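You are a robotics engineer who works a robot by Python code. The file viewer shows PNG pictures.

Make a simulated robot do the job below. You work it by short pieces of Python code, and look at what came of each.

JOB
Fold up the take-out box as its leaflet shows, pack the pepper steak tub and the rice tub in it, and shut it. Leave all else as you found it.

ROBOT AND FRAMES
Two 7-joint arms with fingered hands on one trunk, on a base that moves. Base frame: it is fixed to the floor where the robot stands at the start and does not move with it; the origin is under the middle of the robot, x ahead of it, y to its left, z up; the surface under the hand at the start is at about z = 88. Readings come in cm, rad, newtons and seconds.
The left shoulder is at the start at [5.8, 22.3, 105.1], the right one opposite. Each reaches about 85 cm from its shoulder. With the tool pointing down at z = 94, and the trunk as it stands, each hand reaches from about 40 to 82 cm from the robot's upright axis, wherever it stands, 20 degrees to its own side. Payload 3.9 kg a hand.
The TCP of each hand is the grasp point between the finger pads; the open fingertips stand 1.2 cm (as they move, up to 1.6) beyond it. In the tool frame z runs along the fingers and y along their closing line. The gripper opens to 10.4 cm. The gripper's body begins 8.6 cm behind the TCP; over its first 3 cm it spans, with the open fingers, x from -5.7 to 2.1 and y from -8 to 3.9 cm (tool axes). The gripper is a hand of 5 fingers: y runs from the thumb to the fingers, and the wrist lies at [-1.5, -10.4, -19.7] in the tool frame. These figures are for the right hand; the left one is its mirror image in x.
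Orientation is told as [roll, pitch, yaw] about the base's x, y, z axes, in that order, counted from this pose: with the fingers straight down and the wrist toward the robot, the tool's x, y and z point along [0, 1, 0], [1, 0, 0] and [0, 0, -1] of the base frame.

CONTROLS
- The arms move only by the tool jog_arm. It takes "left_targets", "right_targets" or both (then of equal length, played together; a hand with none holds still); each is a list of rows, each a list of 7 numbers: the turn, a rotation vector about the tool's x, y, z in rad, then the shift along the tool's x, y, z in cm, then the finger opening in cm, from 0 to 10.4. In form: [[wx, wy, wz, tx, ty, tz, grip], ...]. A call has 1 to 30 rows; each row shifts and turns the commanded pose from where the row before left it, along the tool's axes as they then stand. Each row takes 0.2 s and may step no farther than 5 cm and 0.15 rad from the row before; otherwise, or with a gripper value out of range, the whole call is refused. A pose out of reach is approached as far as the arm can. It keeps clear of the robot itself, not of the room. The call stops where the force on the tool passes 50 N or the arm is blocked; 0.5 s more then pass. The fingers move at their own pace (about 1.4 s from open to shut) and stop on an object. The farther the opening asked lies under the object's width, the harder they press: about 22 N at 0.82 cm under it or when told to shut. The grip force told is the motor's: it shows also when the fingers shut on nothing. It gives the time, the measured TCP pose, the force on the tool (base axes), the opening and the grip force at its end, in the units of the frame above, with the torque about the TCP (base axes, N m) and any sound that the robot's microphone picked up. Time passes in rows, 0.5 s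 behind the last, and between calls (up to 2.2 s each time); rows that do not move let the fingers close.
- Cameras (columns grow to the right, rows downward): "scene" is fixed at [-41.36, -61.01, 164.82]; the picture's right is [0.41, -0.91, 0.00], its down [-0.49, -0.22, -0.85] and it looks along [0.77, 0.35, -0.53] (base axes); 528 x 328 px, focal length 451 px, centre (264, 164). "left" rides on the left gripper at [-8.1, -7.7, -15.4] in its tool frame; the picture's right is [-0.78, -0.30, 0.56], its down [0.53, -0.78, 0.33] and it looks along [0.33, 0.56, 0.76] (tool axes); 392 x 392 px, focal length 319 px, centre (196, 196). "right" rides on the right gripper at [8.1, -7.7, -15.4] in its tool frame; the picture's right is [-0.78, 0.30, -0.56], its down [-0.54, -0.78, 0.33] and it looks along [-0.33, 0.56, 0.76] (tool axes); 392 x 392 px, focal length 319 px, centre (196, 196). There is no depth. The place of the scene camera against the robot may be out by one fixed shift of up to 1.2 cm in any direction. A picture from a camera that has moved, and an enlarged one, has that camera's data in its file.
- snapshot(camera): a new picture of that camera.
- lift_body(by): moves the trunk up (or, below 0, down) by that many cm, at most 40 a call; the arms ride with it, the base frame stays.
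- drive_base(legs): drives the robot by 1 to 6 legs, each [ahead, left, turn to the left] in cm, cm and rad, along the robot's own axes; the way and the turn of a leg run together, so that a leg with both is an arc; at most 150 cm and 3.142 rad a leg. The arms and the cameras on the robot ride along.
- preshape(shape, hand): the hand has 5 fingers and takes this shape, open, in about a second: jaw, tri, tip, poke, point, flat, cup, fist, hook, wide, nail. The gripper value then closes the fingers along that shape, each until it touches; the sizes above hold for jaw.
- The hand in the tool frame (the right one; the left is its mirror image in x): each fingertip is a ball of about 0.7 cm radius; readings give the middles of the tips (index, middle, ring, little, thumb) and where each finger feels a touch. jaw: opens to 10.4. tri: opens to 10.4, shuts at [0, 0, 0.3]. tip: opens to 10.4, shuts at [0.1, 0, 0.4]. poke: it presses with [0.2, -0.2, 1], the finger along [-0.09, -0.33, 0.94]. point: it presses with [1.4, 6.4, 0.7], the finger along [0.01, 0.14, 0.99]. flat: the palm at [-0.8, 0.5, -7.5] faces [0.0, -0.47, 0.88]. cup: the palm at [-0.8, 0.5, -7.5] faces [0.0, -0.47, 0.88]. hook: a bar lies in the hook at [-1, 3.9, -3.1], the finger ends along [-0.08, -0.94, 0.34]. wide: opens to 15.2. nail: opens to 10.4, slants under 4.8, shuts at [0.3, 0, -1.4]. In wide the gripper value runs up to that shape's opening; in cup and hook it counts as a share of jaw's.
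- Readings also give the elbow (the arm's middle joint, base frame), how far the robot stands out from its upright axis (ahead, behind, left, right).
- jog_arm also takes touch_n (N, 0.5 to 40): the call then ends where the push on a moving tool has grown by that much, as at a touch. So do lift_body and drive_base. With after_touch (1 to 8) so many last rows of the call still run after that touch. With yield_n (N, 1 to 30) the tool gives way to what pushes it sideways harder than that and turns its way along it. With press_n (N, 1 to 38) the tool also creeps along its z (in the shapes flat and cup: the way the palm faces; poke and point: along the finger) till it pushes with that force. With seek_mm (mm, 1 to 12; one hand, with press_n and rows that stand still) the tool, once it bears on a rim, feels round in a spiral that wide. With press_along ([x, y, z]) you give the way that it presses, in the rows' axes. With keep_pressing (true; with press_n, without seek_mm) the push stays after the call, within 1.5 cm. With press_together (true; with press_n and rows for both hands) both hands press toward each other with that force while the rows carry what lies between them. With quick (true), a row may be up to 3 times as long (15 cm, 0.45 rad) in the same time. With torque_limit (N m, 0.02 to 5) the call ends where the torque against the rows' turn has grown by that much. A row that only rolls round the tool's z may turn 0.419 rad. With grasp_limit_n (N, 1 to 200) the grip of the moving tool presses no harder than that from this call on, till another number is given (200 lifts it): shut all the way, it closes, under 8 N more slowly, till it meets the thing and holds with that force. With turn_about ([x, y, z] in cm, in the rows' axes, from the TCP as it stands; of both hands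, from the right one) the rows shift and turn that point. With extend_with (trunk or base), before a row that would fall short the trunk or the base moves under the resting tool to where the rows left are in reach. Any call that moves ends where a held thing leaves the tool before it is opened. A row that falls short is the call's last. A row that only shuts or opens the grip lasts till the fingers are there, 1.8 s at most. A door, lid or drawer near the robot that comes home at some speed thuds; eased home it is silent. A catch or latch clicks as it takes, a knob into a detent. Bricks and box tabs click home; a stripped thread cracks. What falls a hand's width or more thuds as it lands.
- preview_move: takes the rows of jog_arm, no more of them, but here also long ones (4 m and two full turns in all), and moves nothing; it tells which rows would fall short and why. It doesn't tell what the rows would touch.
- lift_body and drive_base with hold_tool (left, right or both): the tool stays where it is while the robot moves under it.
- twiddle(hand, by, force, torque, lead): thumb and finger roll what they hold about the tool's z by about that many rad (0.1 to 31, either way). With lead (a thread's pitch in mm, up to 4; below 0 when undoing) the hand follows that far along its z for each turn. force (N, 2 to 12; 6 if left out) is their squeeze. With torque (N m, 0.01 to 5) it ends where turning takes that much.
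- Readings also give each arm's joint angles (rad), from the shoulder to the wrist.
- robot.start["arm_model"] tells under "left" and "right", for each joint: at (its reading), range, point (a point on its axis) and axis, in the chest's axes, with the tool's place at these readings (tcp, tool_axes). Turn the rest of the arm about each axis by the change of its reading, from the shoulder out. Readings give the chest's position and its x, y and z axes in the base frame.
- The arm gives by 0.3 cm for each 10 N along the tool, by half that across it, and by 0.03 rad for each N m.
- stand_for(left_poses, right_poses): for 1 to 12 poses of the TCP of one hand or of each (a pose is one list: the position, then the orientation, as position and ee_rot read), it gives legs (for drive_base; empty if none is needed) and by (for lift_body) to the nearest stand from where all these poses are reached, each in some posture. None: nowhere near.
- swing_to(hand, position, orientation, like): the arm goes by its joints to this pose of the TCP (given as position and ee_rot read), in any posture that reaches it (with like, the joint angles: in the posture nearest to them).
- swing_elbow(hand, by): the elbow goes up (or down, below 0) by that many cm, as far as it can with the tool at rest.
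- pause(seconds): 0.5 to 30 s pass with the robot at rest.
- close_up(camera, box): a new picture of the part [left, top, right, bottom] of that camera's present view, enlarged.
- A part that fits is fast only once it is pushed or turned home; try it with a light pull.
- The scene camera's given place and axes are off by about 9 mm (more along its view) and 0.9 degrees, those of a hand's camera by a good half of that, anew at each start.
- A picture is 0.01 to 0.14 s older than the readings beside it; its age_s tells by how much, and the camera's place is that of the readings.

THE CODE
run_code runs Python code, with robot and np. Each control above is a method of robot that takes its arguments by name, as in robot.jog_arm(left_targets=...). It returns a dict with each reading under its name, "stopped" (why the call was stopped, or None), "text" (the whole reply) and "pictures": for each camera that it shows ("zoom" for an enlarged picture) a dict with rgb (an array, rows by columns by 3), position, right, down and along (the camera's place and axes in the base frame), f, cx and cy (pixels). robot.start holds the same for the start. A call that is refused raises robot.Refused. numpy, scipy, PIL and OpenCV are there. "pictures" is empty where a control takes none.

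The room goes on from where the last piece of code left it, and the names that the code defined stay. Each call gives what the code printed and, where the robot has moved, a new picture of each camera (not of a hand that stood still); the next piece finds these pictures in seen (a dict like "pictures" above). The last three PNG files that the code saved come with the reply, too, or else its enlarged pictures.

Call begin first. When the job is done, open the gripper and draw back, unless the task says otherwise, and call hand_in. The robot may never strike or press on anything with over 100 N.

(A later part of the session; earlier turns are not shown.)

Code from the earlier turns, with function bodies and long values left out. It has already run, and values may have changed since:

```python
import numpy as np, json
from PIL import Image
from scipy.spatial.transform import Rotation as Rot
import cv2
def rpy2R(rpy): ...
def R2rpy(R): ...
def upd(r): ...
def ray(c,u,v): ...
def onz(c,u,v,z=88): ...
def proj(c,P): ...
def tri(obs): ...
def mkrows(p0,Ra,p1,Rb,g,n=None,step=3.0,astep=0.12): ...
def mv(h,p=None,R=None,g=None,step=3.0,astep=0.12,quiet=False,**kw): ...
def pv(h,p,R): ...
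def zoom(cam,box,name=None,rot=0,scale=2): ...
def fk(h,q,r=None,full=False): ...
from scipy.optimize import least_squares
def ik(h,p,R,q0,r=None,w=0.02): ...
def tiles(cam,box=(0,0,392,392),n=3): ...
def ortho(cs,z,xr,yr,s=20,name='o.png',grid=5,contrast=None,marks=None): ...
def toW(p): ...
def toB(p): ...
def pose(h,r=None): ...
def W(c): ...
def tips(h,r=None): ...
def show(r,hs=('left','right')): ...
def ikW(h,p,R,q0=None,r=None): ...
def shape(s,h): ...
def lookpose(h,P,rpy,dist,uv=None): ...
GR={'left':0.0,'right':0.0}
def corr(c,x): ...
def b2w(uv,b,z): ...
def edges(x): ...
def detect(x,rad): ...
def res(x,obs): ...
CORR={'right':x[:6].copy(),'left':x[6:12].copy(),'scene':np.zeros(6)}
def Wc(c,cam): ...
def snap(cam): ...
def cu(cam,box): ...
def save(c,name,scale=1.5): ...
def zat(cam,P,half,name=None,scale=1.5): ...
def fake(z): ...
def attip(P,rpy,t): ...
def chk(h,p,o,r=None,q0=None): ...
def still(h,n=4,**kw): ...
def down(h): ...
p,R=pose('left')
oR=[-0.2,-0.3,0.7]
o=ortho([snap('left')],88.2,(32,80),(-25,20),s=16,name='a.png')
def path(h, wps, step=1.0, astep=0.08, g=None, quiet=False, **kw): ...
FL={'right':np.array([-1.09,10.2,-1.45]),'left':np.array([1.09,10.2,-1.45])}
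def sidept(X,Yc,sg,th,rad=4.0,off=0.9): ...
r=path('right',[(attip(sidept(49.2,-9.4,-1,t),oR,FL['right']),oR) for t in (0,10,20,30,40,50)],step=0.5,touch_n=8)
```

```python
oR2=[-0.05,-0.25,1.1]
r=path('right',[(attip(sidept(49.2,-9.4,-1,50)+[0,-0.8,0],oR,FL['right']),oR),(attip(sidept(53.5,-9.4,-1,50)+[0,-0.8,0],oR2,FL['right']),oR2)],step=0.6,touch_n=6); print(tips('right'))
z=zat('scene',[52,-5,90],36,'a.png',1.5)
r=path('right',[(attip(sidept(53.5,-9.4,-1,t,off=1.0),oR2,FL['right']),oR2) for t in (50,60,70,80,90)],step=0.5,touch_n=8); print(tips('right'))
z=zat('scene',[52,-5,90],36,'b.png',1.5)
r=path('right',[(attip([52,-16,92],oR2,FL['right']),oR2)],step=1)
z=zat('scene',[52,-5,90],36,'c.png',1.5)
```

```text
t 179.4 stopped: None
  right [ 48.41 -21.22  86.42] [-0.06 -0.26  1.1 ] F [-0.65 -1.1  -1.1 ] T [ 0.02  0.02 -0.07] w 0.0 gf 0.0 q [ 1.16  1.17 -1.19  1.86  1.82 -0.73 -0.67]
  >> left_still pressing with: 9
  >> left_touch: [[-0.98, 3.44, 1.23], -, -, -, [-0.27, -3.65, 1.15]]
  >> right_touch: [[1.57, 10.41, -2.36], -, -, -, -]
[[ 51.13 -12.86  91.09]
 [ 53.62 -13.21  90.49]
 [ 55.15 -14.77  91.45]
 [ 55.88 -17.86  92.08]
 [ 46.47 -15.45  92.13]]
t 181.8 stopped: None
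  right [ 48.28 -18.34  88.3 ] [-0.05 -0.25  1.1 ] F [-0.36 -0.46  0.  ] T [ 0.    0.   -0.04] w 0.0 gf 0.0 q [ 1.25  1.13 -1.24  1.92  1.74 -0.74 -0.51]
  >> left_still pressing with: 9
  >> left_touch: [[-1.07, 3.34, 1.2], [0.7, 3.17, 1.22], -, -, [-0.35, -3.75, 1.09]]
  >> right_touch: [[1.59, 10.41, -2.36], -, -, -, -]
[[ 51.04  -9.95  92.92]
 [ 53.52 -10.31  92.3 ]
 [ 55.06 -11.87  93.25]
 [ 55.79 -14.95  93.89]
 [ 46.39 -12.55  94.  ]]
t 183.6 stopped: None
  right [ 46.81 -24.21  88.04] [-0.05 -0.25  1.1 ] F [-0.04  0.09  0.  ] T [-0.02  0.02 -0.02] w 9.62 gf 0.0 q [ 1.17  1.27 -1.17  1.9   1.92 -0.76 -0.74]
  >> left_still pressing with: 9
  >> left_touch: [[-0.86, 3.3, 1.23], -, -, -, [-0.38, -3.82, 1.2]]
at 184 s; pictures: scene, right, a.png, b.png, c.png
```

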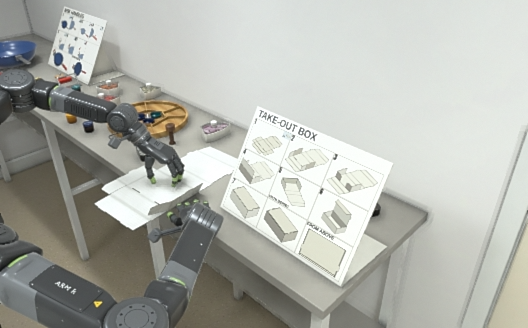

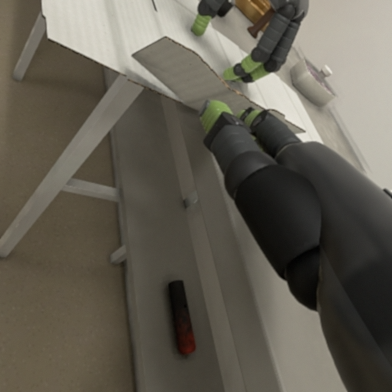

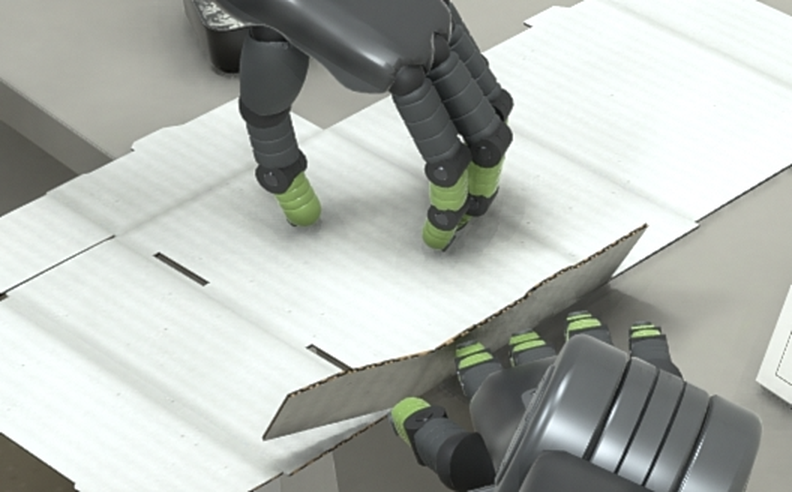

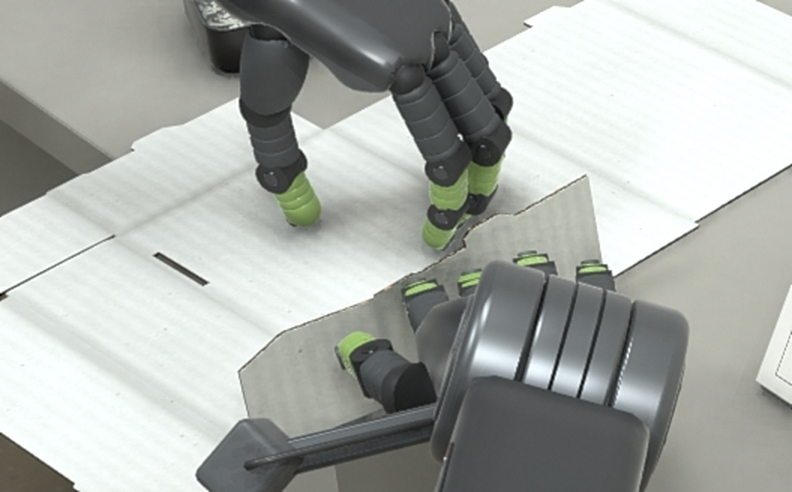

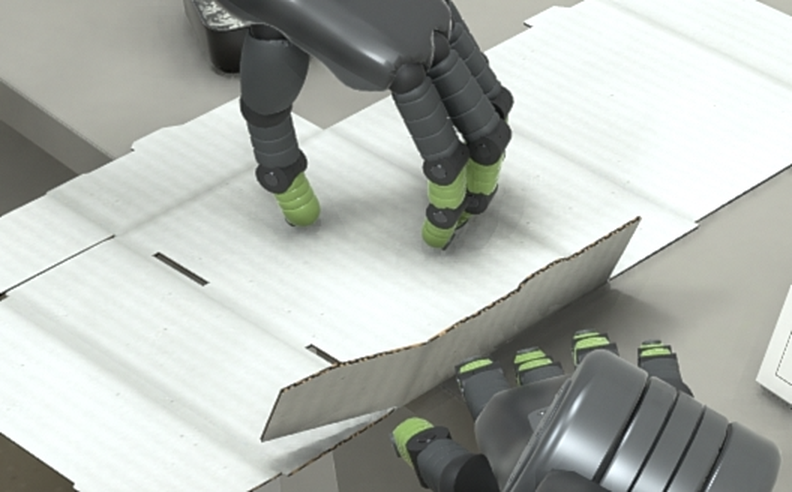

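```python
BX=dict(X=48.3,Y=0.33,a=0.0,z=88.1,sL=0,sR=60,eL=0,eR=15,f=0,f2=0,f3=0,b=0,l=0,t=0)
HW=9.72;DP=11.8
def bw(P,B):
    P=np.atleast_2d(np.array(P,float));return P@Rot.from_euler('z',B['a']).as_matrix().T+[B['X'],B['Y'],B['z']]
def sideP(B,sg,u,r):
    t=np.radians(B['sL' if sg>0 else 'sR']);return np.array([u,sg*(HW+r*np.cos(t)),r*np.sin(t)])
def earP(B,sg,e,r):
    t=np.radians(B['sL' if sg>0 else 'sR']);f=np.radians(B['eL' if sg>0 else 'eR'])
    return sideP(B,sg,0.1,r)+e*(np.array([-np.cos(f),0,0])+np.sin(f)*np.array([0,-sg*np.sin(t),np.cos(t)]))
def chainP(B,which,k,r,v):
    if which=='f': p=np.zeros(3);angs=np.cumsum([B['f'],B['f2'],B['f3']]);L=[5.5,0.5];sg=-1
    else: p=np.array([DP,0,0.]);angs=np.cumsum([B['b'],B['l'],B['t']]);L=[5.5,11.3];sg=1
    d=lambda a:np.array([sg*np.cos(np.radians(a)),0,np.sin(np.radians(a))])
    for i in range(k): p=p+L[i]*d(angs[i])
    return p+r*d(angs[k])+[0,v,0]
def polys(B):
    o={'floor':[(0,HW,0),(DP,HW,0),(DP,-HW,0),(0,-HW,0)]}
    for sg,n in ((1,'L'),(-1,'R')):
        o['s'+n]=[sideP(B,sg,*a) for a in [(0.1,0),(0.1,5.33),(4.8,5.3),(4.8,5.6),(5.2,5.9),(6.7,5.9),(7.5,5.4),(11.65,5.4),(11.65,0)]]
        o['e'+n]=[earP(B,sg,*a) for a in [(0,0.15),(0,5.22),(3.8,5.22),(5.9,4.2),(5.9,0.15)]]
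        o['slot'+n]=[(0.2,sg*3.5,0),(0.55,sg*3.5,0),(0.55,sg*7.2,0),(0.2,sg*7.2,0)]
    o['f']=[chainP(B,'f',0,*a) for a in [(0,9.72),(5.5,9.72),(5.5,-9.72),(0,-9.72)]]
    o['f3']=[chainP(B,'f',2,*a) for a in [(0,9.4),(5.25,9.15),(5.25,7.1),(5.45,6.9),(5.45,3.8),(5.25,3.6),(5.25,-3.6),(5.45,-3.8),(5.45,-6.9),(5.25,-7.1),(5.25,-9.15),(0,-9.4)]]
    o['b']=[chainP(B,'b',0,*a) for a in [(0,9.65),(5.5,9.65),(5.5,-9.65),(0,-9.65)]]
    hl=[(0,9.3),(7.05,9.3),(7.05,10.05),(9.1,10.05),(9.5,9.3),(11.3,9.3)]
    o['l']=[chainP(B,'b',1,*a) for a in hl+[(r,-v) for r,v in hl[::-1]]]
    o['t']=[chainP(B,'b',2,*a) for a in [(0,8.85),(4.8,7.7),(4.8,-7.7),(0,-8.85)]]
    return {k:bw(v,B) for k,v in o.items()}
def overlay(c,name,B=None,scale=2,keys=None,pts=None):
    B=B or BX;im=cv2.resize(c['rgb'],None,fx=scale,fy=scale,interpolation=cv2.INTER_CUBIC)
    for k,P in polys(B).items():
        if keys and k not in keys: continue
        if ((P-c['position'])@c['along']).min()<1: continue
        cv2.polylines(im,[np.round((proj(c,P)*scale-.5)*16).astype(np.int32)],True,(255,0,0),1,cv2.LINE_AA,4)
    if pts is not None:
        for q in proj(c,np.atleast_2d(pts)): cv2.circle(im,tuple(int(a*scale) for a in q),4,(0,0,255),1)
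    Image.fromarray(im).save(name)
z=zat('scene',[54,0,90],50); save(z,'a.png',2); ZS=z
overlay(snap('left'),'b.png'); overlay(snap('right'),'c.png')
```

```text
at 184 s; pictures: a.png, b.png, c.png
```

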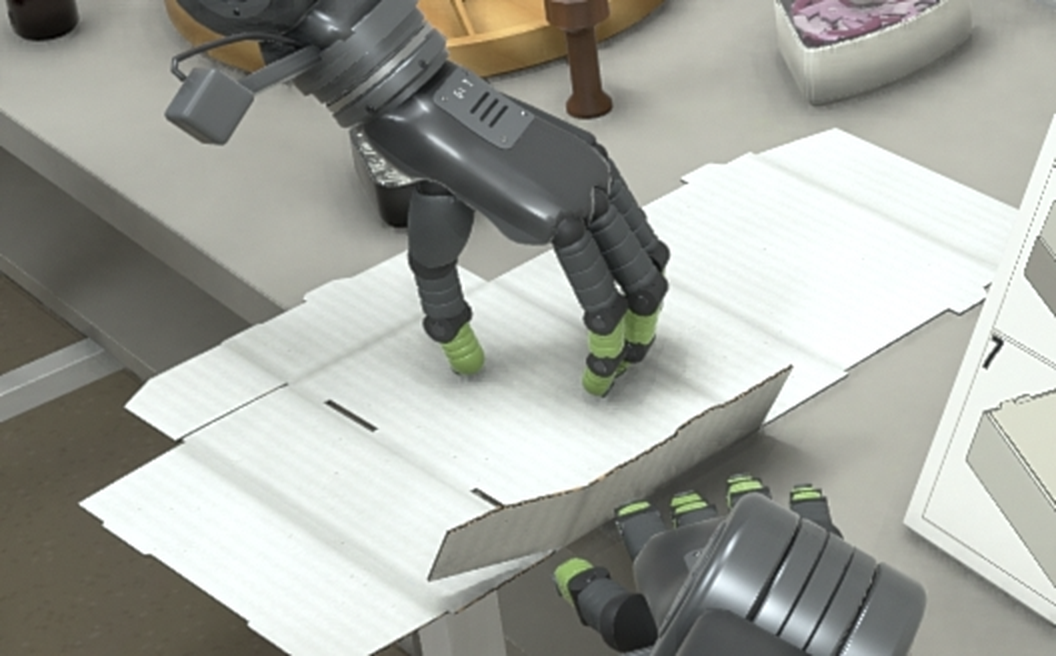

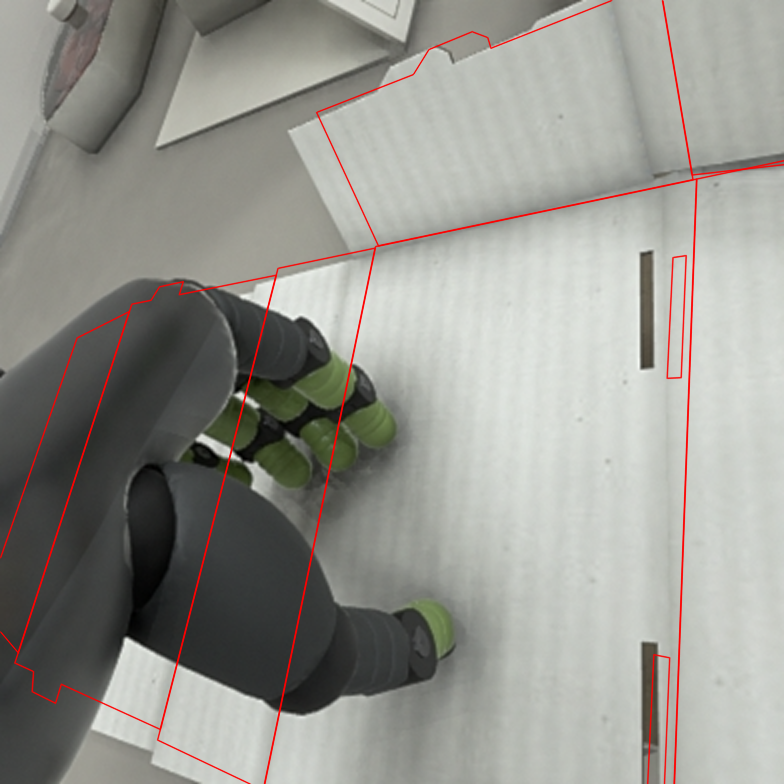

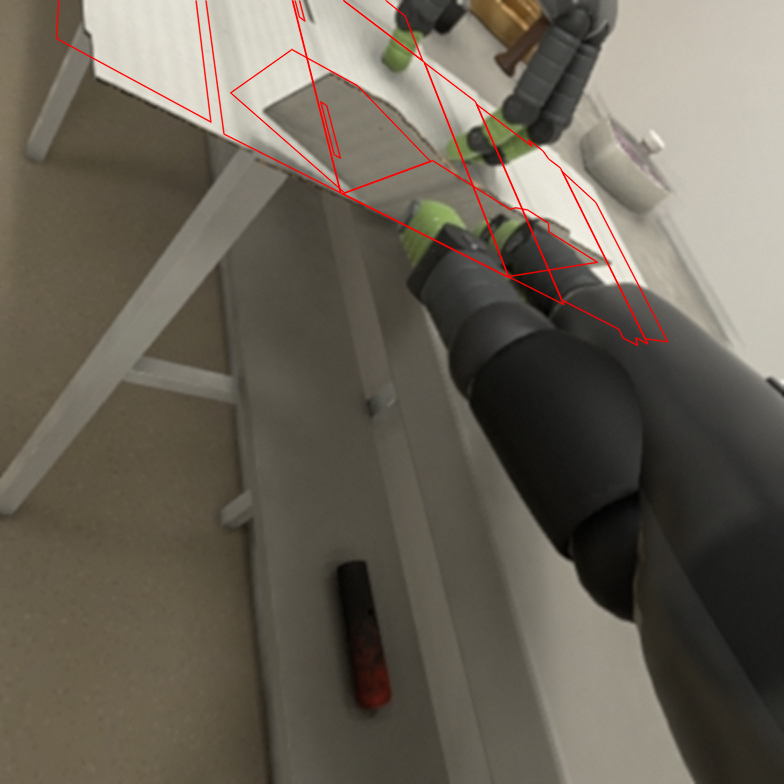

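```python
def fit(obs,free,scene=False,B=None):
    B=dict(B or BX)
    def un(x):
        b=dict(B)
        for k,v in zip(free,x): b[k]=v
        return b
    def f(x):
        b=un(x);r=[]
        for c,fn,uv,sc in obs:
            P=fn(b) if callable(fn) else np.array(fn,float)
            cc=corr(c,x[len(free):]) if (scene and c['f']>1 and np.linalg.norm(c['position']-SCP)<5) else c
            P=bw(P,b)[0];d=(P-cc['position'])@cc['along']
            r+=list((proj(cc,P)-np.array(uv)/sc)*d/cc['f'])
        if scene: r+=list(x[len(free):]/np.array([1,1,1,.016,.016,.016])*0.07)
        return np.array(r)
    x0=[B[k] for k in free]+([0]*6 if scene else [])
    s=least_squares(f,x0,x_scale='jac'); b=un(s.x)
    print({k:round(float(b[k]),3) for k in free},'res cm',np.round(s.fun,2))
    return (b,s.x[len(free):]) if scene else b
SCP=ZS['position']
cl=snap('left');cr=snap('right')
obs=[(cl,(0.37,-7.2,0.1),(646.5,251.5),2),(cl,(0.37,-3.5,0.1),(647,368.5),2),(cl,(0.37,3.5,0.1),(649.5,642.5),2),(cl,(17.3,9.65,0.1),(152,764),2),
(cl,lambda b:sideP(b,-1,11.65,5.4),(289,131),2),
(ZS,(0.37,7.2,0.1),(329,402),2),(ZS,(0.37,3.5,0.1),(374,429),2),(ZS,(0.37,-3.5,0.1),(475,490),2),(ZS,(0.05,9.78,0.1),(287,384),2),
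(ZS,(17.3,-9.65,0.1),(847,375),2),(ZS,(33.4,7.7,0.1),(836,128),2),(ZS,(-11.25,9.15,0.1),(80,503),2),(ZS,(24.35,10.05,0.1),(681,181),2),(ZS,(24.35,-10.05,0.1),(960,313),2),
(ZS,lambda b:sideP(b,-1,11.65,5.4),(791,366),2),(ZS,lambda b:earP(b,-1,5.9,0.15),(428,580),2),(ZS,lambda b:earP(b,-1,5.9,4.2),(447,531),2),
(cr,lambda b:earP(b,-1,5.9,0.15),(264,110),2),(cr,lambda b:earP(b,-1,5.9,4.2),(332,73),2)]
BX,xs=fit(obs,['X','Y','a','sR','eR'],scene=True); print(xs)
CORR['scene']=xs
overlay(zat('scene',[54,0,90],50),'a.png')
```

```text
{'X': 48.807, 'Y': 0.0, 'a': 0.064, 'sR': 59.747, 'eR': 18.558} res cm [-0.07 -0.   -0.04 -0.02 -0.01 -0.07 -0.01  0.03 -0.02  0.04 -0.09  0.01  0.1   0.13 -0.08  0.02  0.05  0.05  0.02 -0.03  0.08 -0.02 -0.02 -0.04
 -0.06 -0.07 -0.06  0.05  0.06  0.03 -0.   -0.07 -0.   -0.04 -0.1   0.02 -0.11  0.    0.01 -0.02 -0.07  0.06  0.04  0.06]
[ 0.17 -0.25 -1.02  0.01  0.01  0.01]
at 184 s; pictures: a.png
```

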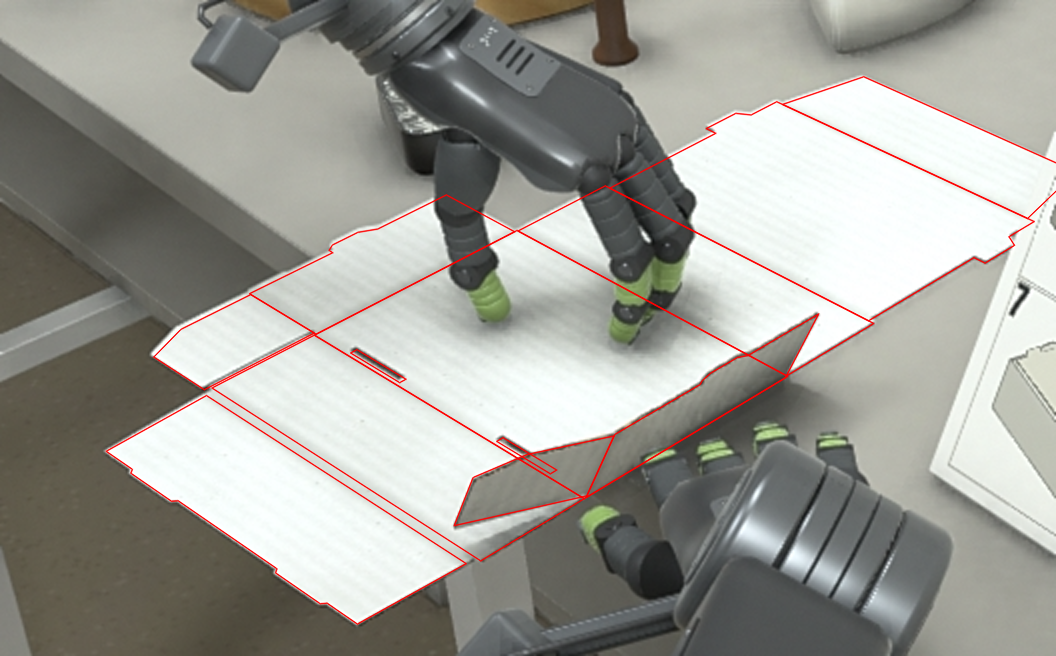

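```python
r=still('left',6,press_n=14,keep_pressing=True); show(r,('left',))
FI={'right':np.array([1.1,9.35,-2.1]),'left':np.array([-1.1,9.35,-2.1])}
def sidecon(sg,u,th,rad=4.0,off=1.0):
    t=np.radians(th); return bw([u,sg*(HW+rad*np.cos(t)+off*np.sin(t)),rad*np.sin(t)-off*np.cos(t)],BX)[0]
oR2=[-0.05,-0.25,1.15]
r=path('right',[(attip(sidecon(-1,3.0,t),oR2,FI['right']),oR2) for t in (55,70,85,100,110,120,128)],step=0.5,touch_n=8); print(tips('right'))
z1=zat('scene',[52,-5,90],36); c1=snap('left')
r=path('right',[(attip(sidecon(-1,3.0,t),oR2,FI['right']),oR2) for t in (115,100,85,70)]+[(attip([51,-16,92.5],oR2,FI['right']),oR2)],step=1)
z2=zat('scene',[52,-5,90],36)
overlay(z1,'a.png',dict(BX,sR=128,eR=10));overlay(z2,'b.png',dict(BX,sR=90));overlay(snap('left'),'c.png',dict(BX,sR=90))
```

```text
t 185.1 stopped: None
  left [56.36  1.39 89.38] [ 0. -0. -1.] F [ 0.47  0.18 15.  ] T [0.19 0.22 0.1 ] w 4.99 gf 0.1 q [ 1.87  0.45 -1.92  1.48  1.79 -0.68 -0.02]
  >> left_mean force: [0.5, -0.41, 12.64]
  >> left_still pressing with: 14
  >> left_touch: [[-1.0, 3.49, 1.22], -, -, -, [-0.36, -3.74, 1.2]]
  >> right_mean force: [-0.05, -0.14, 0.13]
t 190.8 stopped: None
  right [ 49.93 -15.92  87.62] [-0.04 -0.26  1.15] F [-0.19 -0.92  1.4 ] T [ 0.18 -0.06  0.  ] w 9.62 gf 0.1 q [ 1.26  1.03 -1.25  1.84  1.75 -0.75 -0.56]
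  >> left_still pressing with: 14
  >> left_touch: [-, [0.74, 3.13, 1.18], -, -, [-0.46, -3.47, 1.26]]
  >> right_touch: [[1.55, 10.43, -2.45], -, -, -, -]
[[ 52.42  -7.42  92.58]
 [ 54.66  -7.38  92.6 ]
 [ 56.42  -9.2   92.63]
 [ 57.29 -12.26  93.23]
 [ 47.79 -10.29  93.4 ]]
t 194.0 stopped: None
  right [ 48.56 -24.57  88.12] [-0.05 -0.24  1.15] F [0.62 0.34 0.6 ] T [ 0.02 -0.07 -0.02] w 9.62 gf 0.0 q [ 1.19  1.21 -1.15  1.79  1.97 -0.85 -0.83]
  >> left_still pressing with: 14
  >> left_touch: [[-1.0, 3.4, 1.2], [0.68, 3.27, 1.21], -, -, [-0.39, -3.71, 1.25]]
at 194 s; pictures: scene, right, a.png, b.png, c.png
```

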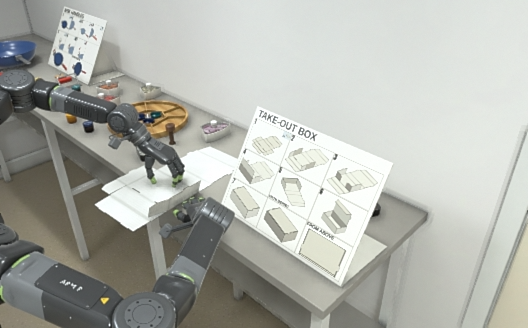

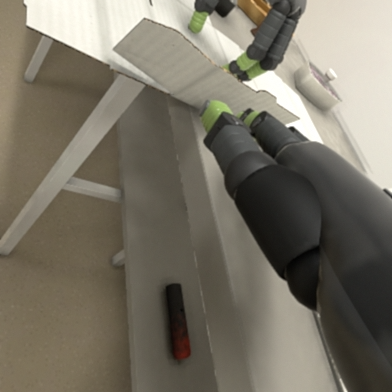

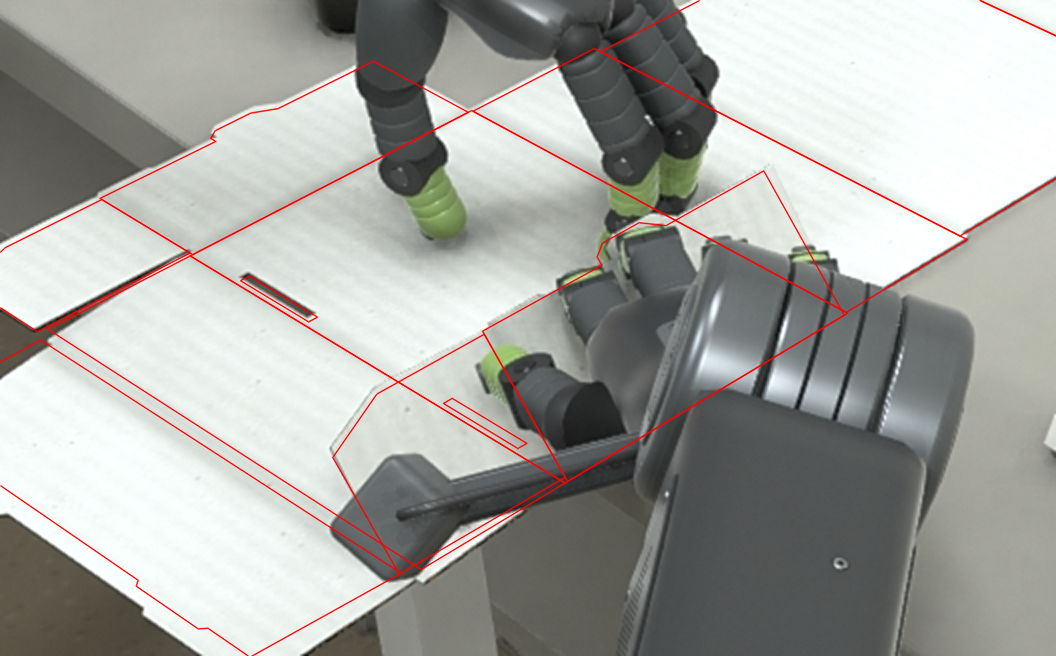

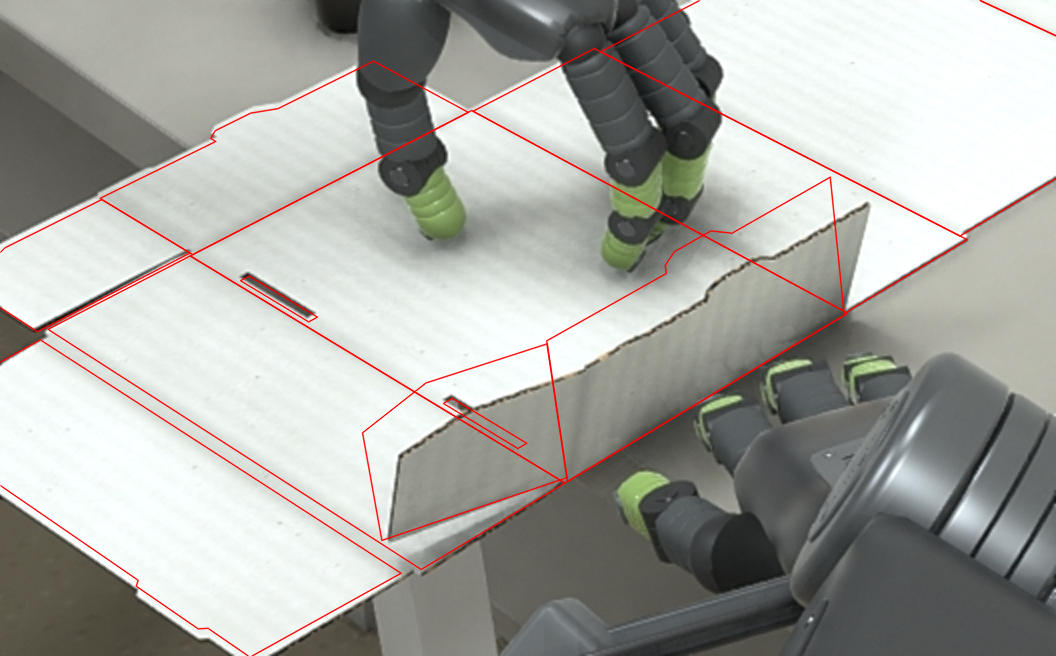

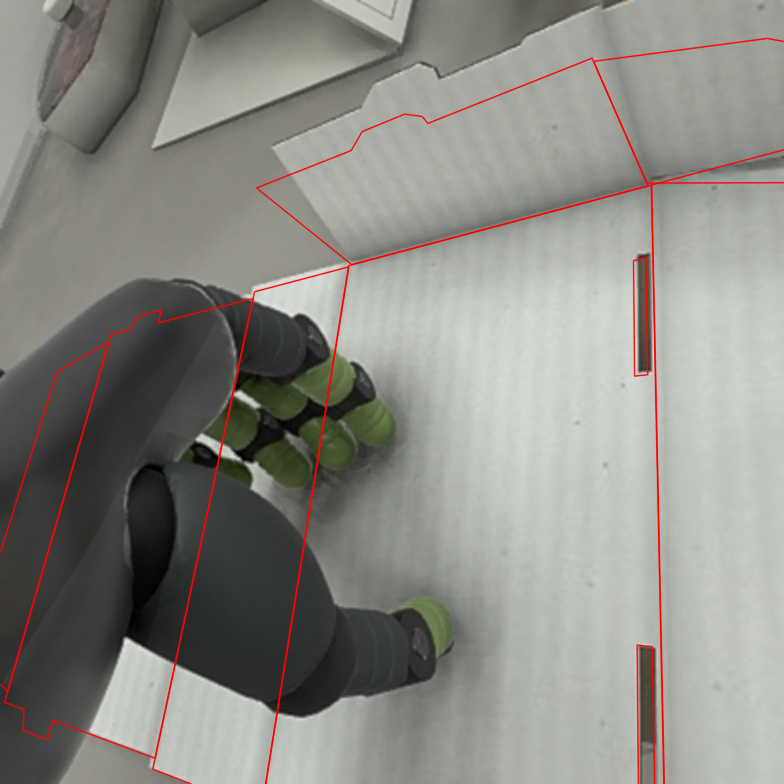

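```python
cl=snap('left')
obs=[(cl,lambda b:sideP(b,-1,11.65,5.4),(273,147),2),(z2,lambda b:sideP(b,-1,11.65,5.4),(868,205),2),(z2,lambda b:earP(b,-1,5.9,0.15),(390,538),2),(z2,lambda b:earP(b,-1,5.9,4.2),(400,456),2)]
BX=fit(obs,['sR','eR'])
b=fit([(z1,lambda b:sideP(b,-1,11.65,5.4),(770,166),2)],['sR'],B=dict(BX,sR=120))
overlay(c1,'a.png',b)
```

```text
{'sR': 70.006, 'eR': 13.494} res cm [-0.01  0.12  0.08  0.03 -0.03  0.03 -0.   -0.01]
{'sR': 123.188} res cm [0.02 0.07]
at 194 s; pictures: a.png
```

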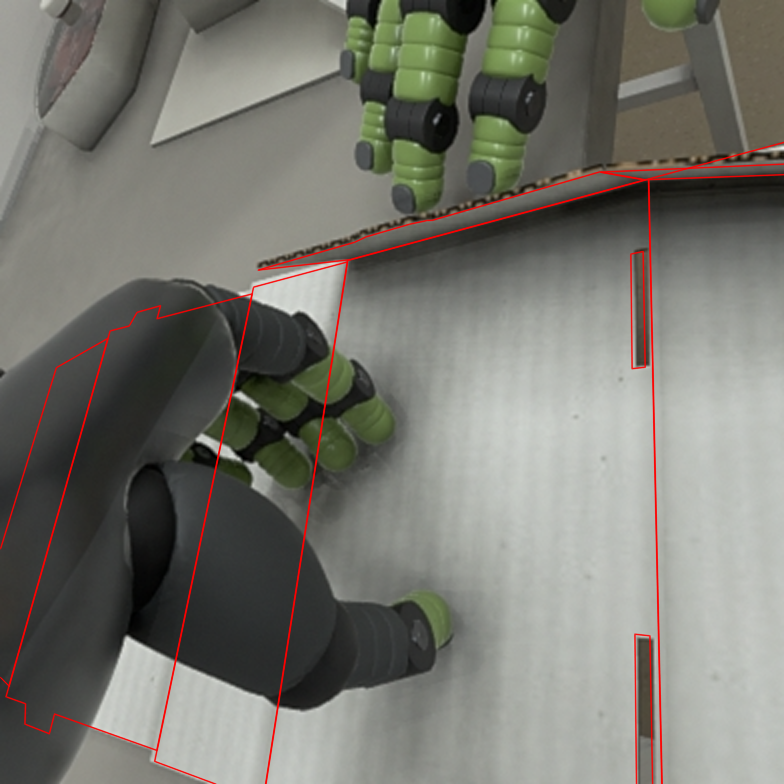

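```python
r=path('right',[(attip(sidecon(-1,3.0,t,rad=3.7,off=0.9),oR2,FI['right']),oR2) for t in (65,85,100,115,130,140,150,157)],step=0.5,touch_n=8); print(tips('right'))
r=upd(robot.pause(seconds=4)); show(r,('right',))
z1=zat('scene',[52,-5,90],36); c1=snap('left')
r=path('right',[(attip(sidecon(-1,3.0,t,rad=3.7),oR2,FI['right']),oR2) for t in (145,130,115,100,85,70)]+[(attip([51,-16,92.5],oR2,FI['right']),oR2)],step=1)
z2=zat('scene',[52,-5,90],36)
overlay(c1,'a.png',dict(BX,sR=155,eR=10));overlay(z2,'b.png',dict(BX,sR=90));overlay(snap('left'),'c.png',dict(BX,sR=90))
```

```text
t 199.7 stopped: stopped in row 24 (right hand): the force on the tool changed by as much as was asked; the commanded pose now lies on the row's line, as far along as the tool got
  right [ 49.91 -14.85  86.66] [-0.05 -0.27  1.15] F [ 0.62 -2.22  1.  ] T [ 0.22 -0.07 -0.09] w 0.01 gf 0.1 q [ 1.25  1.01 -1.27  1.84  1.71 -0.72 -0.54]
  >> left_still pressing with: 14
  >> left_touch: [-, [0.86, 3.19, 1.1], -, -, [-0.45, -3.65, 1.13]]
  >> right_touch: [[1.41, 9.94, -1.97], [-0.87, 10.89, -1.59], -, -, -]
[[ 52.3   -6.39  91.53]
 [ 54.87  -6.36  91.57]
 [ 56.36  -8.17  91.77]
 [ 57.22 -11.23  92.37]
 [ 47.72  -9.25  92.44]]
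t 203.7 stopped: None
  right [ 49.91 -14.9   86.71] [-0.05 -0.26  1.15] F [-0.79 -2.44  2.6 ] T [ 0.37 -0.12 -0.11] w 9.57 gf 0.2 q [ 1.25  1.01 -1.27  1.84  1.72 -0.73 -0.54]
  >> left_mean force: [-0.23, -0.37, 14.14]
  >> left_still pressing with: 14
  >> left_touch: [-, [0.81, 3.01, 1.23], -, -, [-0.4, -3.68, 1.22]]
  >> right_mean force: [-0.46, -1.78, 2.88]
  >> right_touch: [[1.45, 9.74, -1.88], [-0.92, 10.7, -1.53], -, -, -]
t 208.2 stopped: None
  right [ 48.7  -24.23  87.97] [-0.05 -0.24  1.15] F [-0.45  0.9   0.3 ] T [-0.01  0.01 -0.02] w 9.57 gf 0.1 q [ 1.18  1.2  -1.15  1.79  1.97 -0.85 -0.84]
  >> left_still pressing with: 14
  >> left_touch: [[-0.94, 3.42, 1.25], [0.8, 3.24, 1.25], -, -, [-0.48, -3.71, 1.17]]
at 208 s; pictures: scene, right, a.png, b.png, c.png
```

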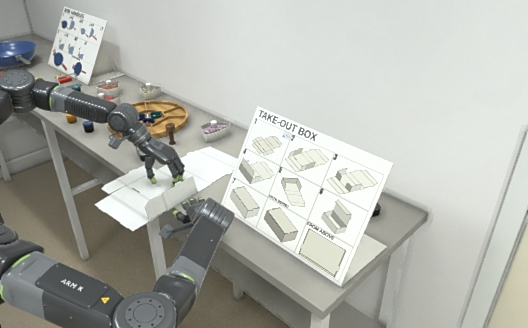

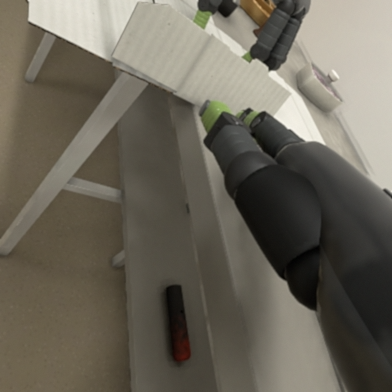

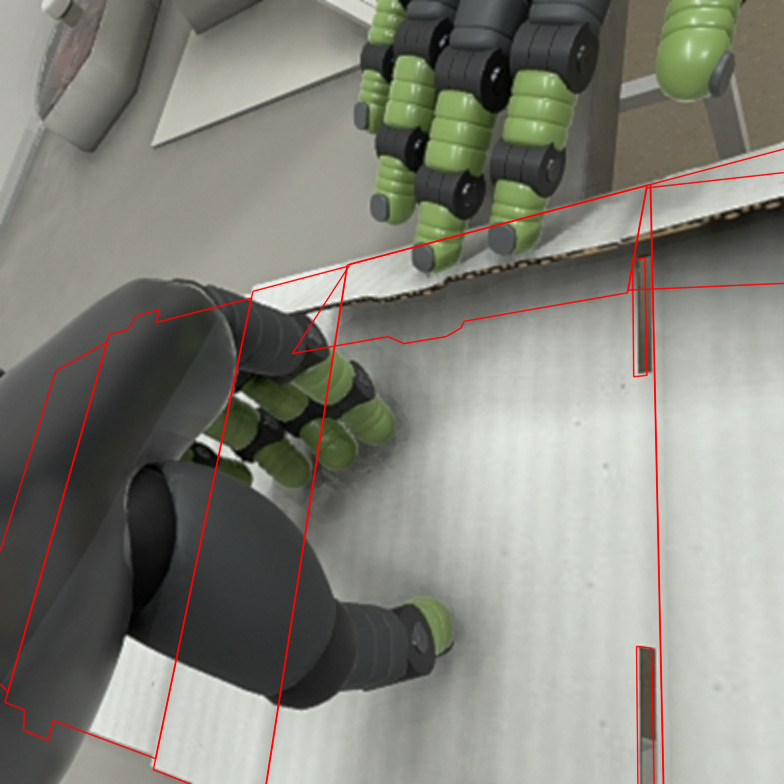

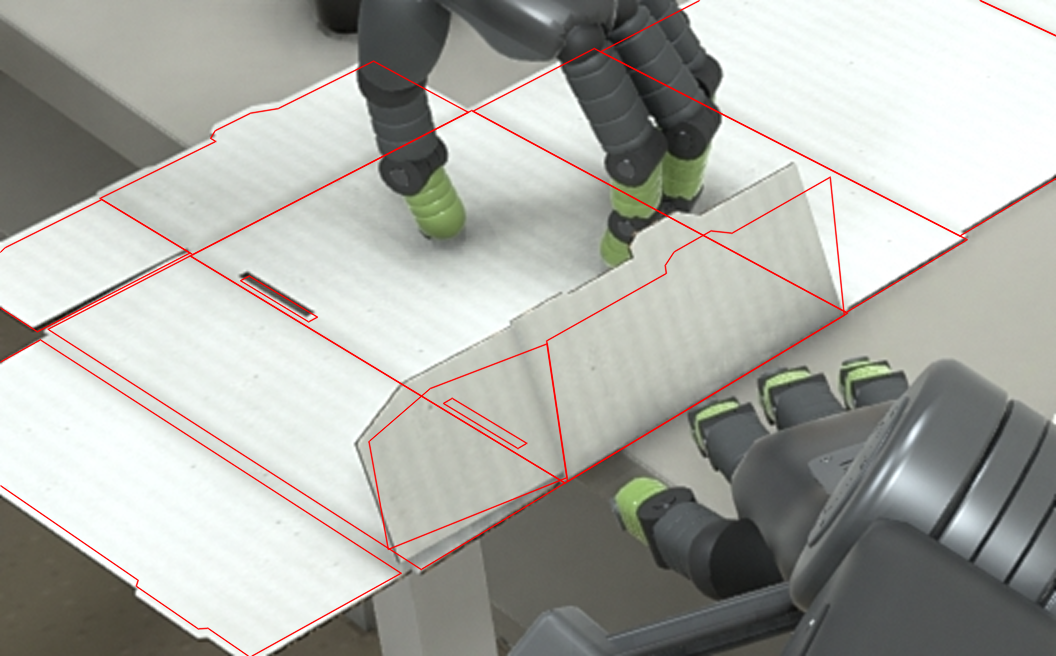

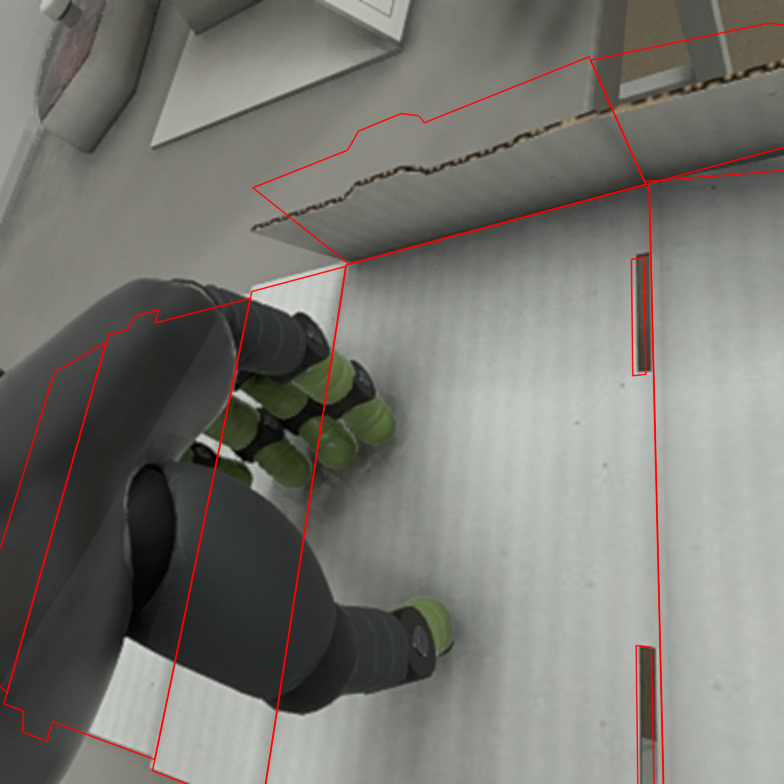

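```python
cl=snap('left')
BX=fit([(cl,lambda b:sideP(b,-1,11.65,5.4),(252,230),2),(z2,lambda b:sideP(b,-1,11.65,5.4),(793,163),2),(z2,lambda b:earP(b,-1,5.9,4.2),(357,443),2)],['sR','eR'])
b=fit([(c1,lambda b:sideP(b,-1,0.1,5.33),(624,243),2)],['sR'],B=dict(BX,sR=135))
r=upd(robot.pause(seconds=15))
overlay(snap('left'),'c.png')
```

```text
{'sR': 107.422, 'eR': 7.385} res cm [-0.09  0.07  0.12  0.1  -0.05  0.11]
{'sR': 140.393} res cm [-0.24  0.06]
at 223 s; pictures: scene, c.png
```

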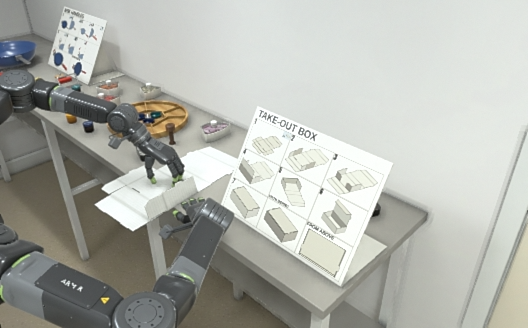

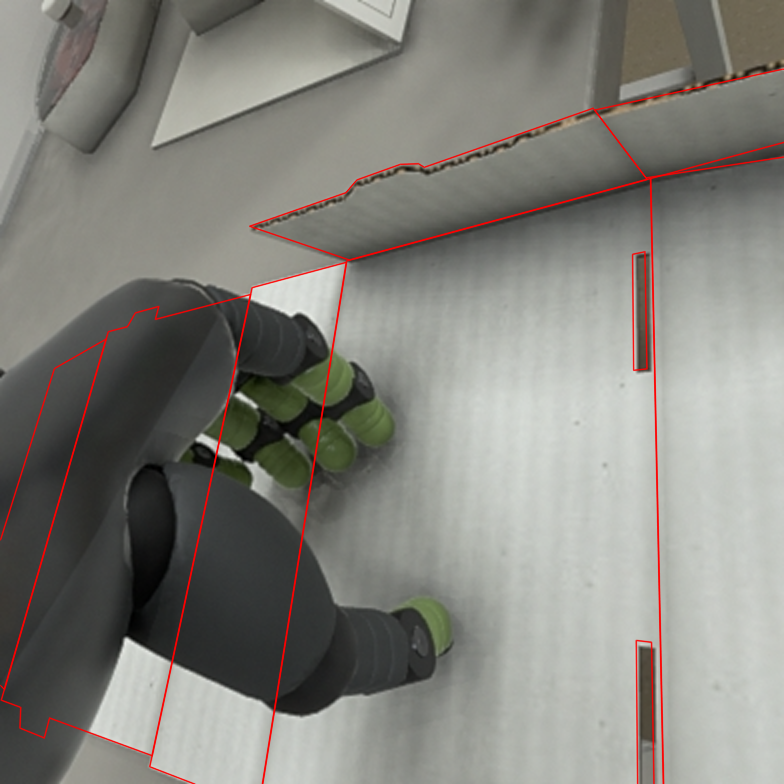

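```python
p,R=pose('right')
r=mv('right',p+[-2,-2,10],quiet=True)
shape('jaw','right'); GR['right']=10.4
JI={'right':np.array([0.57,5.85,0.3]),'left':np.array([-0.57,5.85,0.3])}
oR3=[0,0,1.57]
def sidein(sg,u,th,rad=4.0,off=0.85): return sidecon(sg,u,th,rad,-off)
P=bw([1.2,-6.7,7.5],BX)[0]
chk('right',attip(P,oR3,JI['right']),oR3)
r=mv('right',attip(P+[0,-4,2],oR3,JI['right']),oR3)
r=mv('right',attip(P,oR3,JI['right']),oR3)
print(tips('right'))
```

```text
jaw right 10.01 [[0.63, 5.93, 0.27], [-1.09, 6.49, 0.37], [-2.8, 6.72, -0.21], [-4.44, 5.94, -2.09], [0.44, -5.34, 0.39]]
   right [ 51.   -12.46  95.9 ] [ 1.56  0.69 -1.25  1.5   1.92 -1.35 -0.79] 0.0 elb [ 30.04 -42.01 108.5 ] wr [ 52.48 -22.91 115.63]
t 227.1 stopped: None
  right [ 51.17 -16.7   97.79] [0.   0.   1.57] F [0.83 0.63 0.  ] T [-0.01 -0.03 -0.03] w 10.42 gf 0.1 q [ 1.58  0.76 -1.19  1.47  1.96 -1.45 -0.84]
  >> left_still pressing with: 14
  >> left_touch: [[-0.98, 3.37, 1.25], [0.76, 3.12, 1.23], -, -, [-0.41, -3.71, 1.07]]
t 228.9 stopped: None
  right [ 50.73 -12.32  96.12] [-0.   -0.01  1.57] F [-0.28 -0.11  0.6 ] T [ 0.06 -0.02 -0.03] w 10.42 gf 0.1 q [ 1.54  0.7  -1.2   1.52  1.9  -1.37 -0.77]
  >> left_still pressing with: 14
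  >> left_touch: [[-1.03, 3.38, 1.21], [0.85, 3.07, 1.15], -, -, [-0.41, -3.75, 1.16]]
[[ 50.11  -6.38  95.9 ]
 [ 51.77  -6.4   95.81]
 [ 53.53  -6.32  96.05]
 [ 55.13  -6.58  98.16]
 [ 50.71 -18.34  95.86]]
at 229 s; pictures: scene, right
```

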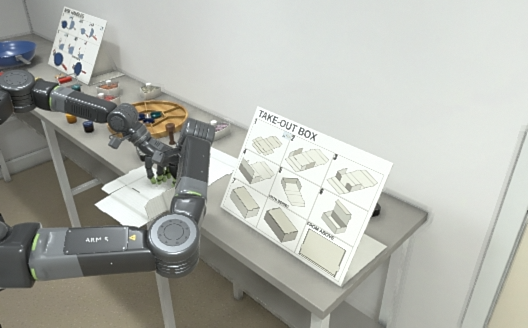

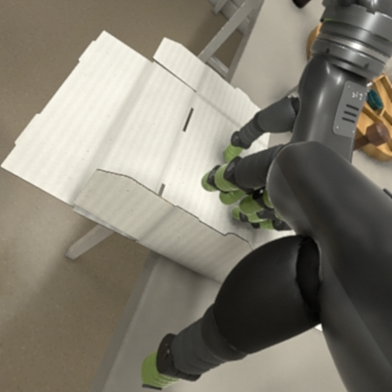

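```python
r=path('right',[(attip(bw([1.2,-6.9,4.1],BX)[0],oR3,JI['right']),oR3)],step=0.5,touch_n=4)
r=path('right',[(attip(sidein(-1,1.2,t,rad=4.2),oR3,JI['right']),oR3) for t in (105,95,85,72)],step=0.4,touch_n=6)
r=upd(robot.pause(seconds=3)); show(r,('right',))
c1=snap('left')
r=path('right',[(attip(sidein(-1,1.2,t,rad=4.2),oR3,JI['right']),oR3) for t in (85,100,112)],step=0.6,touch_n=6)
c2=snap('left')
overlay(c1,'a.png',dict(BX,sR=72));overlay(c2,'b.png',dict(BX,sR=90))
```

```text
t 231.0 stopped: None
  right [ 51.1  -12.75  92.41] [ 0.   -0.    1.57] F [-0.29  0.21 -0.9 ] T [ 0.03 -0.02 -0.06] w 10.42 gf 0.1 q [ 1.49  0.71 -1.24  1.51  1.89 -1.32 -0.82]
  >> left_still pressing with: 14
  >> left_touch: [-, [0.81, 3.1, 1.17], -, -, [-0.39, -3.71, 1.15]]
t 233.6 stopped: None
  right [ 51.02 -15.9   92.75] [-0.01  0.    1.57] F [-0.14 -0.48  0.  ] T [ 0.01  0.   -0.03] w 10.19 gf 0.0 q [ 1.48  0.77 -1.22  1.51  1.9  -1.36 -0.87]
  >> left_still pressing with: 14
  >> left_touch: [[-0.98, 3.35, 1.17], [0.8, 3.07, 1.13], -, -, [-0.43, -3.66, 1.15]]
  >> right_touch: [-, [-1.22, 5.35, 0.57], -, -, -]
t 236.6 stopped: None
  right [ 51.03 -15.91  92.75] [-0.01  0.    1.57] F [ 0.55  0.53 -0.1 ] T [-0.    0.01 -0.02] w 10.19 gf 0.1 q [ 1.48  0.77 -1.22  1.51  1.9  -1.36 -0.87]
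  >> left_mean force: [-0.06, -0.66, 13.99]
  >> left_still pressing with: 14
  >> left_touch: [[-0.94, 3.43, 1.16], [0.94, 3.11, 1.17], -, -, [-0.36, -3.63, 1.09]]
  >> right_mean force: [0.02, 0.53, 0.11]
t 238.3 stopped: None
  right [ 51.26 -13.16  92.06] [0.01 0.   1.57] F [-0.41 -0.05  0.1 ] T [ 0.01  0.01 -0.01] w 10.19 gf 0.0 q [ 1.48  0.71 -1.23  1.5   1.88 -1.33 -0.83]
  >> left_still pressing with: 14
  >> left_touch: [-, [0.73, 3.11, 1.23], -, -, [-0.45, -3.73, 1.2]]
at 238 s; pictures: scene, right, a.png, b.png
```

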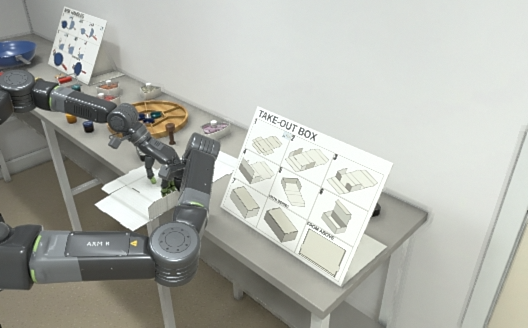

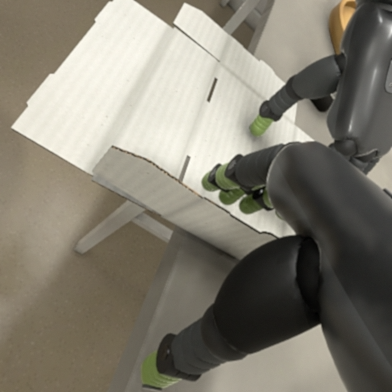

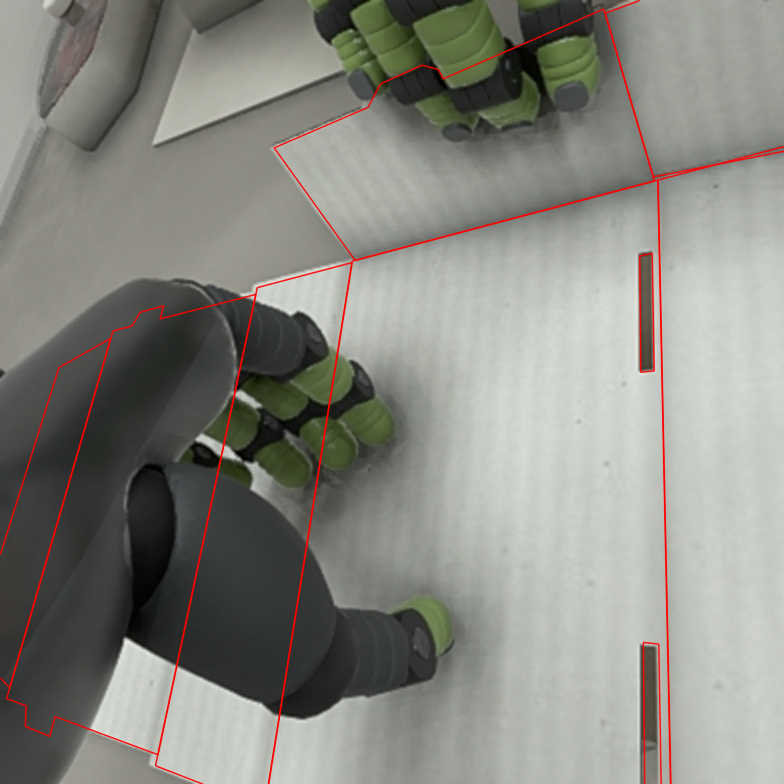

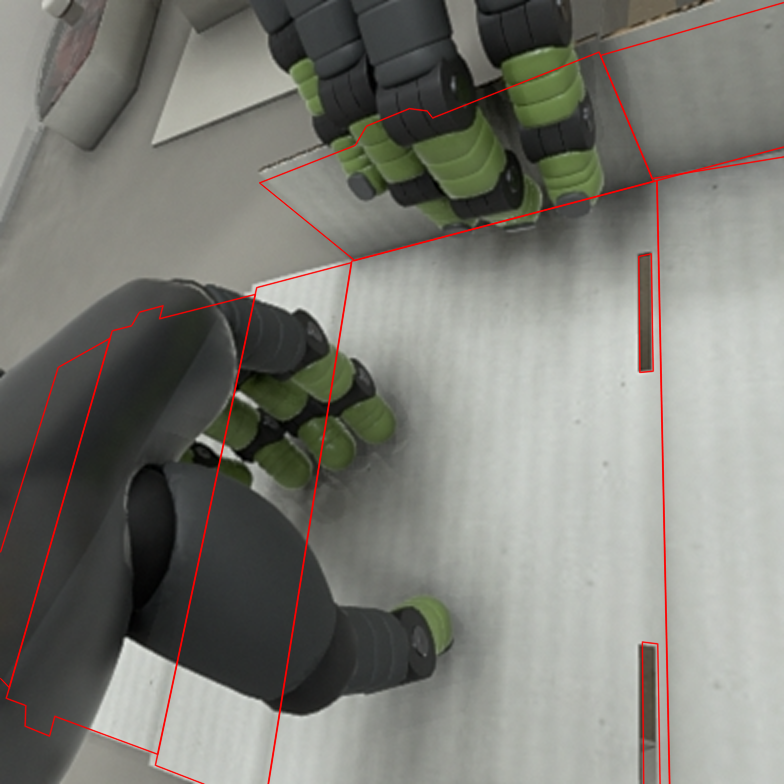

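```python
BX['sR']=85
p,R=pose('right')
r=mv('right',p+[0,0,7],quiet=True); r=mv('right',p+[-2,-6,10],quiet=True)
p,R=pose('left')
r=mv('left',p+[0,0,8],quiet=True)
r=mv('left',[46,22,102],[0,-0.1,-0.7],quiet=True)
shape('flat','left')
P=bw([7.9,-1.8,0],BX)[0]
r=mv('right',[P[0],P[1],99],[0,0,1.05],g=5.0,quiet=True)
r=mv('right',[P[0],P[1],90.4],[0,0,1.05],step=2,quiet=True)
r=mv('right',[P[0],P[1],88.8],[0,0,1.05],step=0.2,touch_n=2.5,quiet=True)
r=still('right',8,press_n=14,keep_pressing=True); show(r,('right',)); print(tips('right'))
oL=[0.2,-0.3,-0.65]
r=mv('left',attip([46.5,20,93],oL,FL['left']),oL)
r=mv('left',attip([46.5,20,86.0],oL,FL['left']),oL,step=1.5,touch_n=4)
print(tips('left'))
overlay(snap('right'),'a.png');overlay(zat('scene',[54,0,90],50),'b.png')
```

```text
flat left 9.64 [[-1.18, 9.41, -2.18], [1.15, 10.43, -1.88], [3.21, 9.5, -2.09], [5.35, 7.06, -3.21], [-4.61, 5.45, -4.72]]
t 253.5 stopped: None
  right [56.69 -1.08 89.37] [-0.   -0.    1.05] F [ 0.29 -1.92 14.3 ] T [-0.13  0.21 -0.07] w 5.03 gf 0.1 q [ 1.51  0.45 -1.4   1.43  1.48 -1.01 -0.11]
  >> left_mean force: [0.1, 0.11, -0.17]
  >> right_mean force: [-0.5, -0.53, 12.1]
  >> right_still pressing with: 14
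  >> right_touch: [[0.93, 3.38, 1.18], [-0.7, 3.07, 1.13], -, -, [0.38, -3.8, 1.2]]
[[57.77  2.   88.99]
 [59.21  1.18 88.98]
 [60.65  0.52 89.31]
 [62.01 -0.11 90.47]
 [54.99 -3.98 89.07]]
t 255.9 stopped: None
  left [38.78 24.85 88.36] [ 0.2  -0.3  -0.65] F [ 0.53 -0.55 -0.4 ] T [-0.02 -0.02  0.  ] w 9.64 gf 0.0 q [ 1.88  1.58 -2.11  2.49  0.57 -0.6   0.7 ]
  >> right_still pressing with: 14
  >> right_touch: [[1.03, 3.44, 1.24], [-0.67, 3.08, 1.23], -, -, [0.38, -3.73, 1.22]]
t 259.2 stopped: None
  left [38.7  24.93 81.38] [ 0.19 -0.3  -0.65] F [ 0.11 -0.28  0.1 ] T [-0.01 -0.   -0.01] w 9.64 gf 0.1 q [ 1.67  1.49 -2.19  2.39  0.04 -0.52  1.09]
  >> right_still pressing with: 14
  >> right_touch: [[0.99, 3.37, 1.18], [-0.79, 3.06, 1.19], -, -, [0.4, -3.65, 1.28]]
[[44.56 18.42 86.15]
 [46.74 19.76 86.53]
 [47.06 22.06 87.21]
 [46.24 25.03 88.1 ]
 [39.02 18.48 86.71]]
at 259 s; pictures: scene, right, left, a.png, b.png
```

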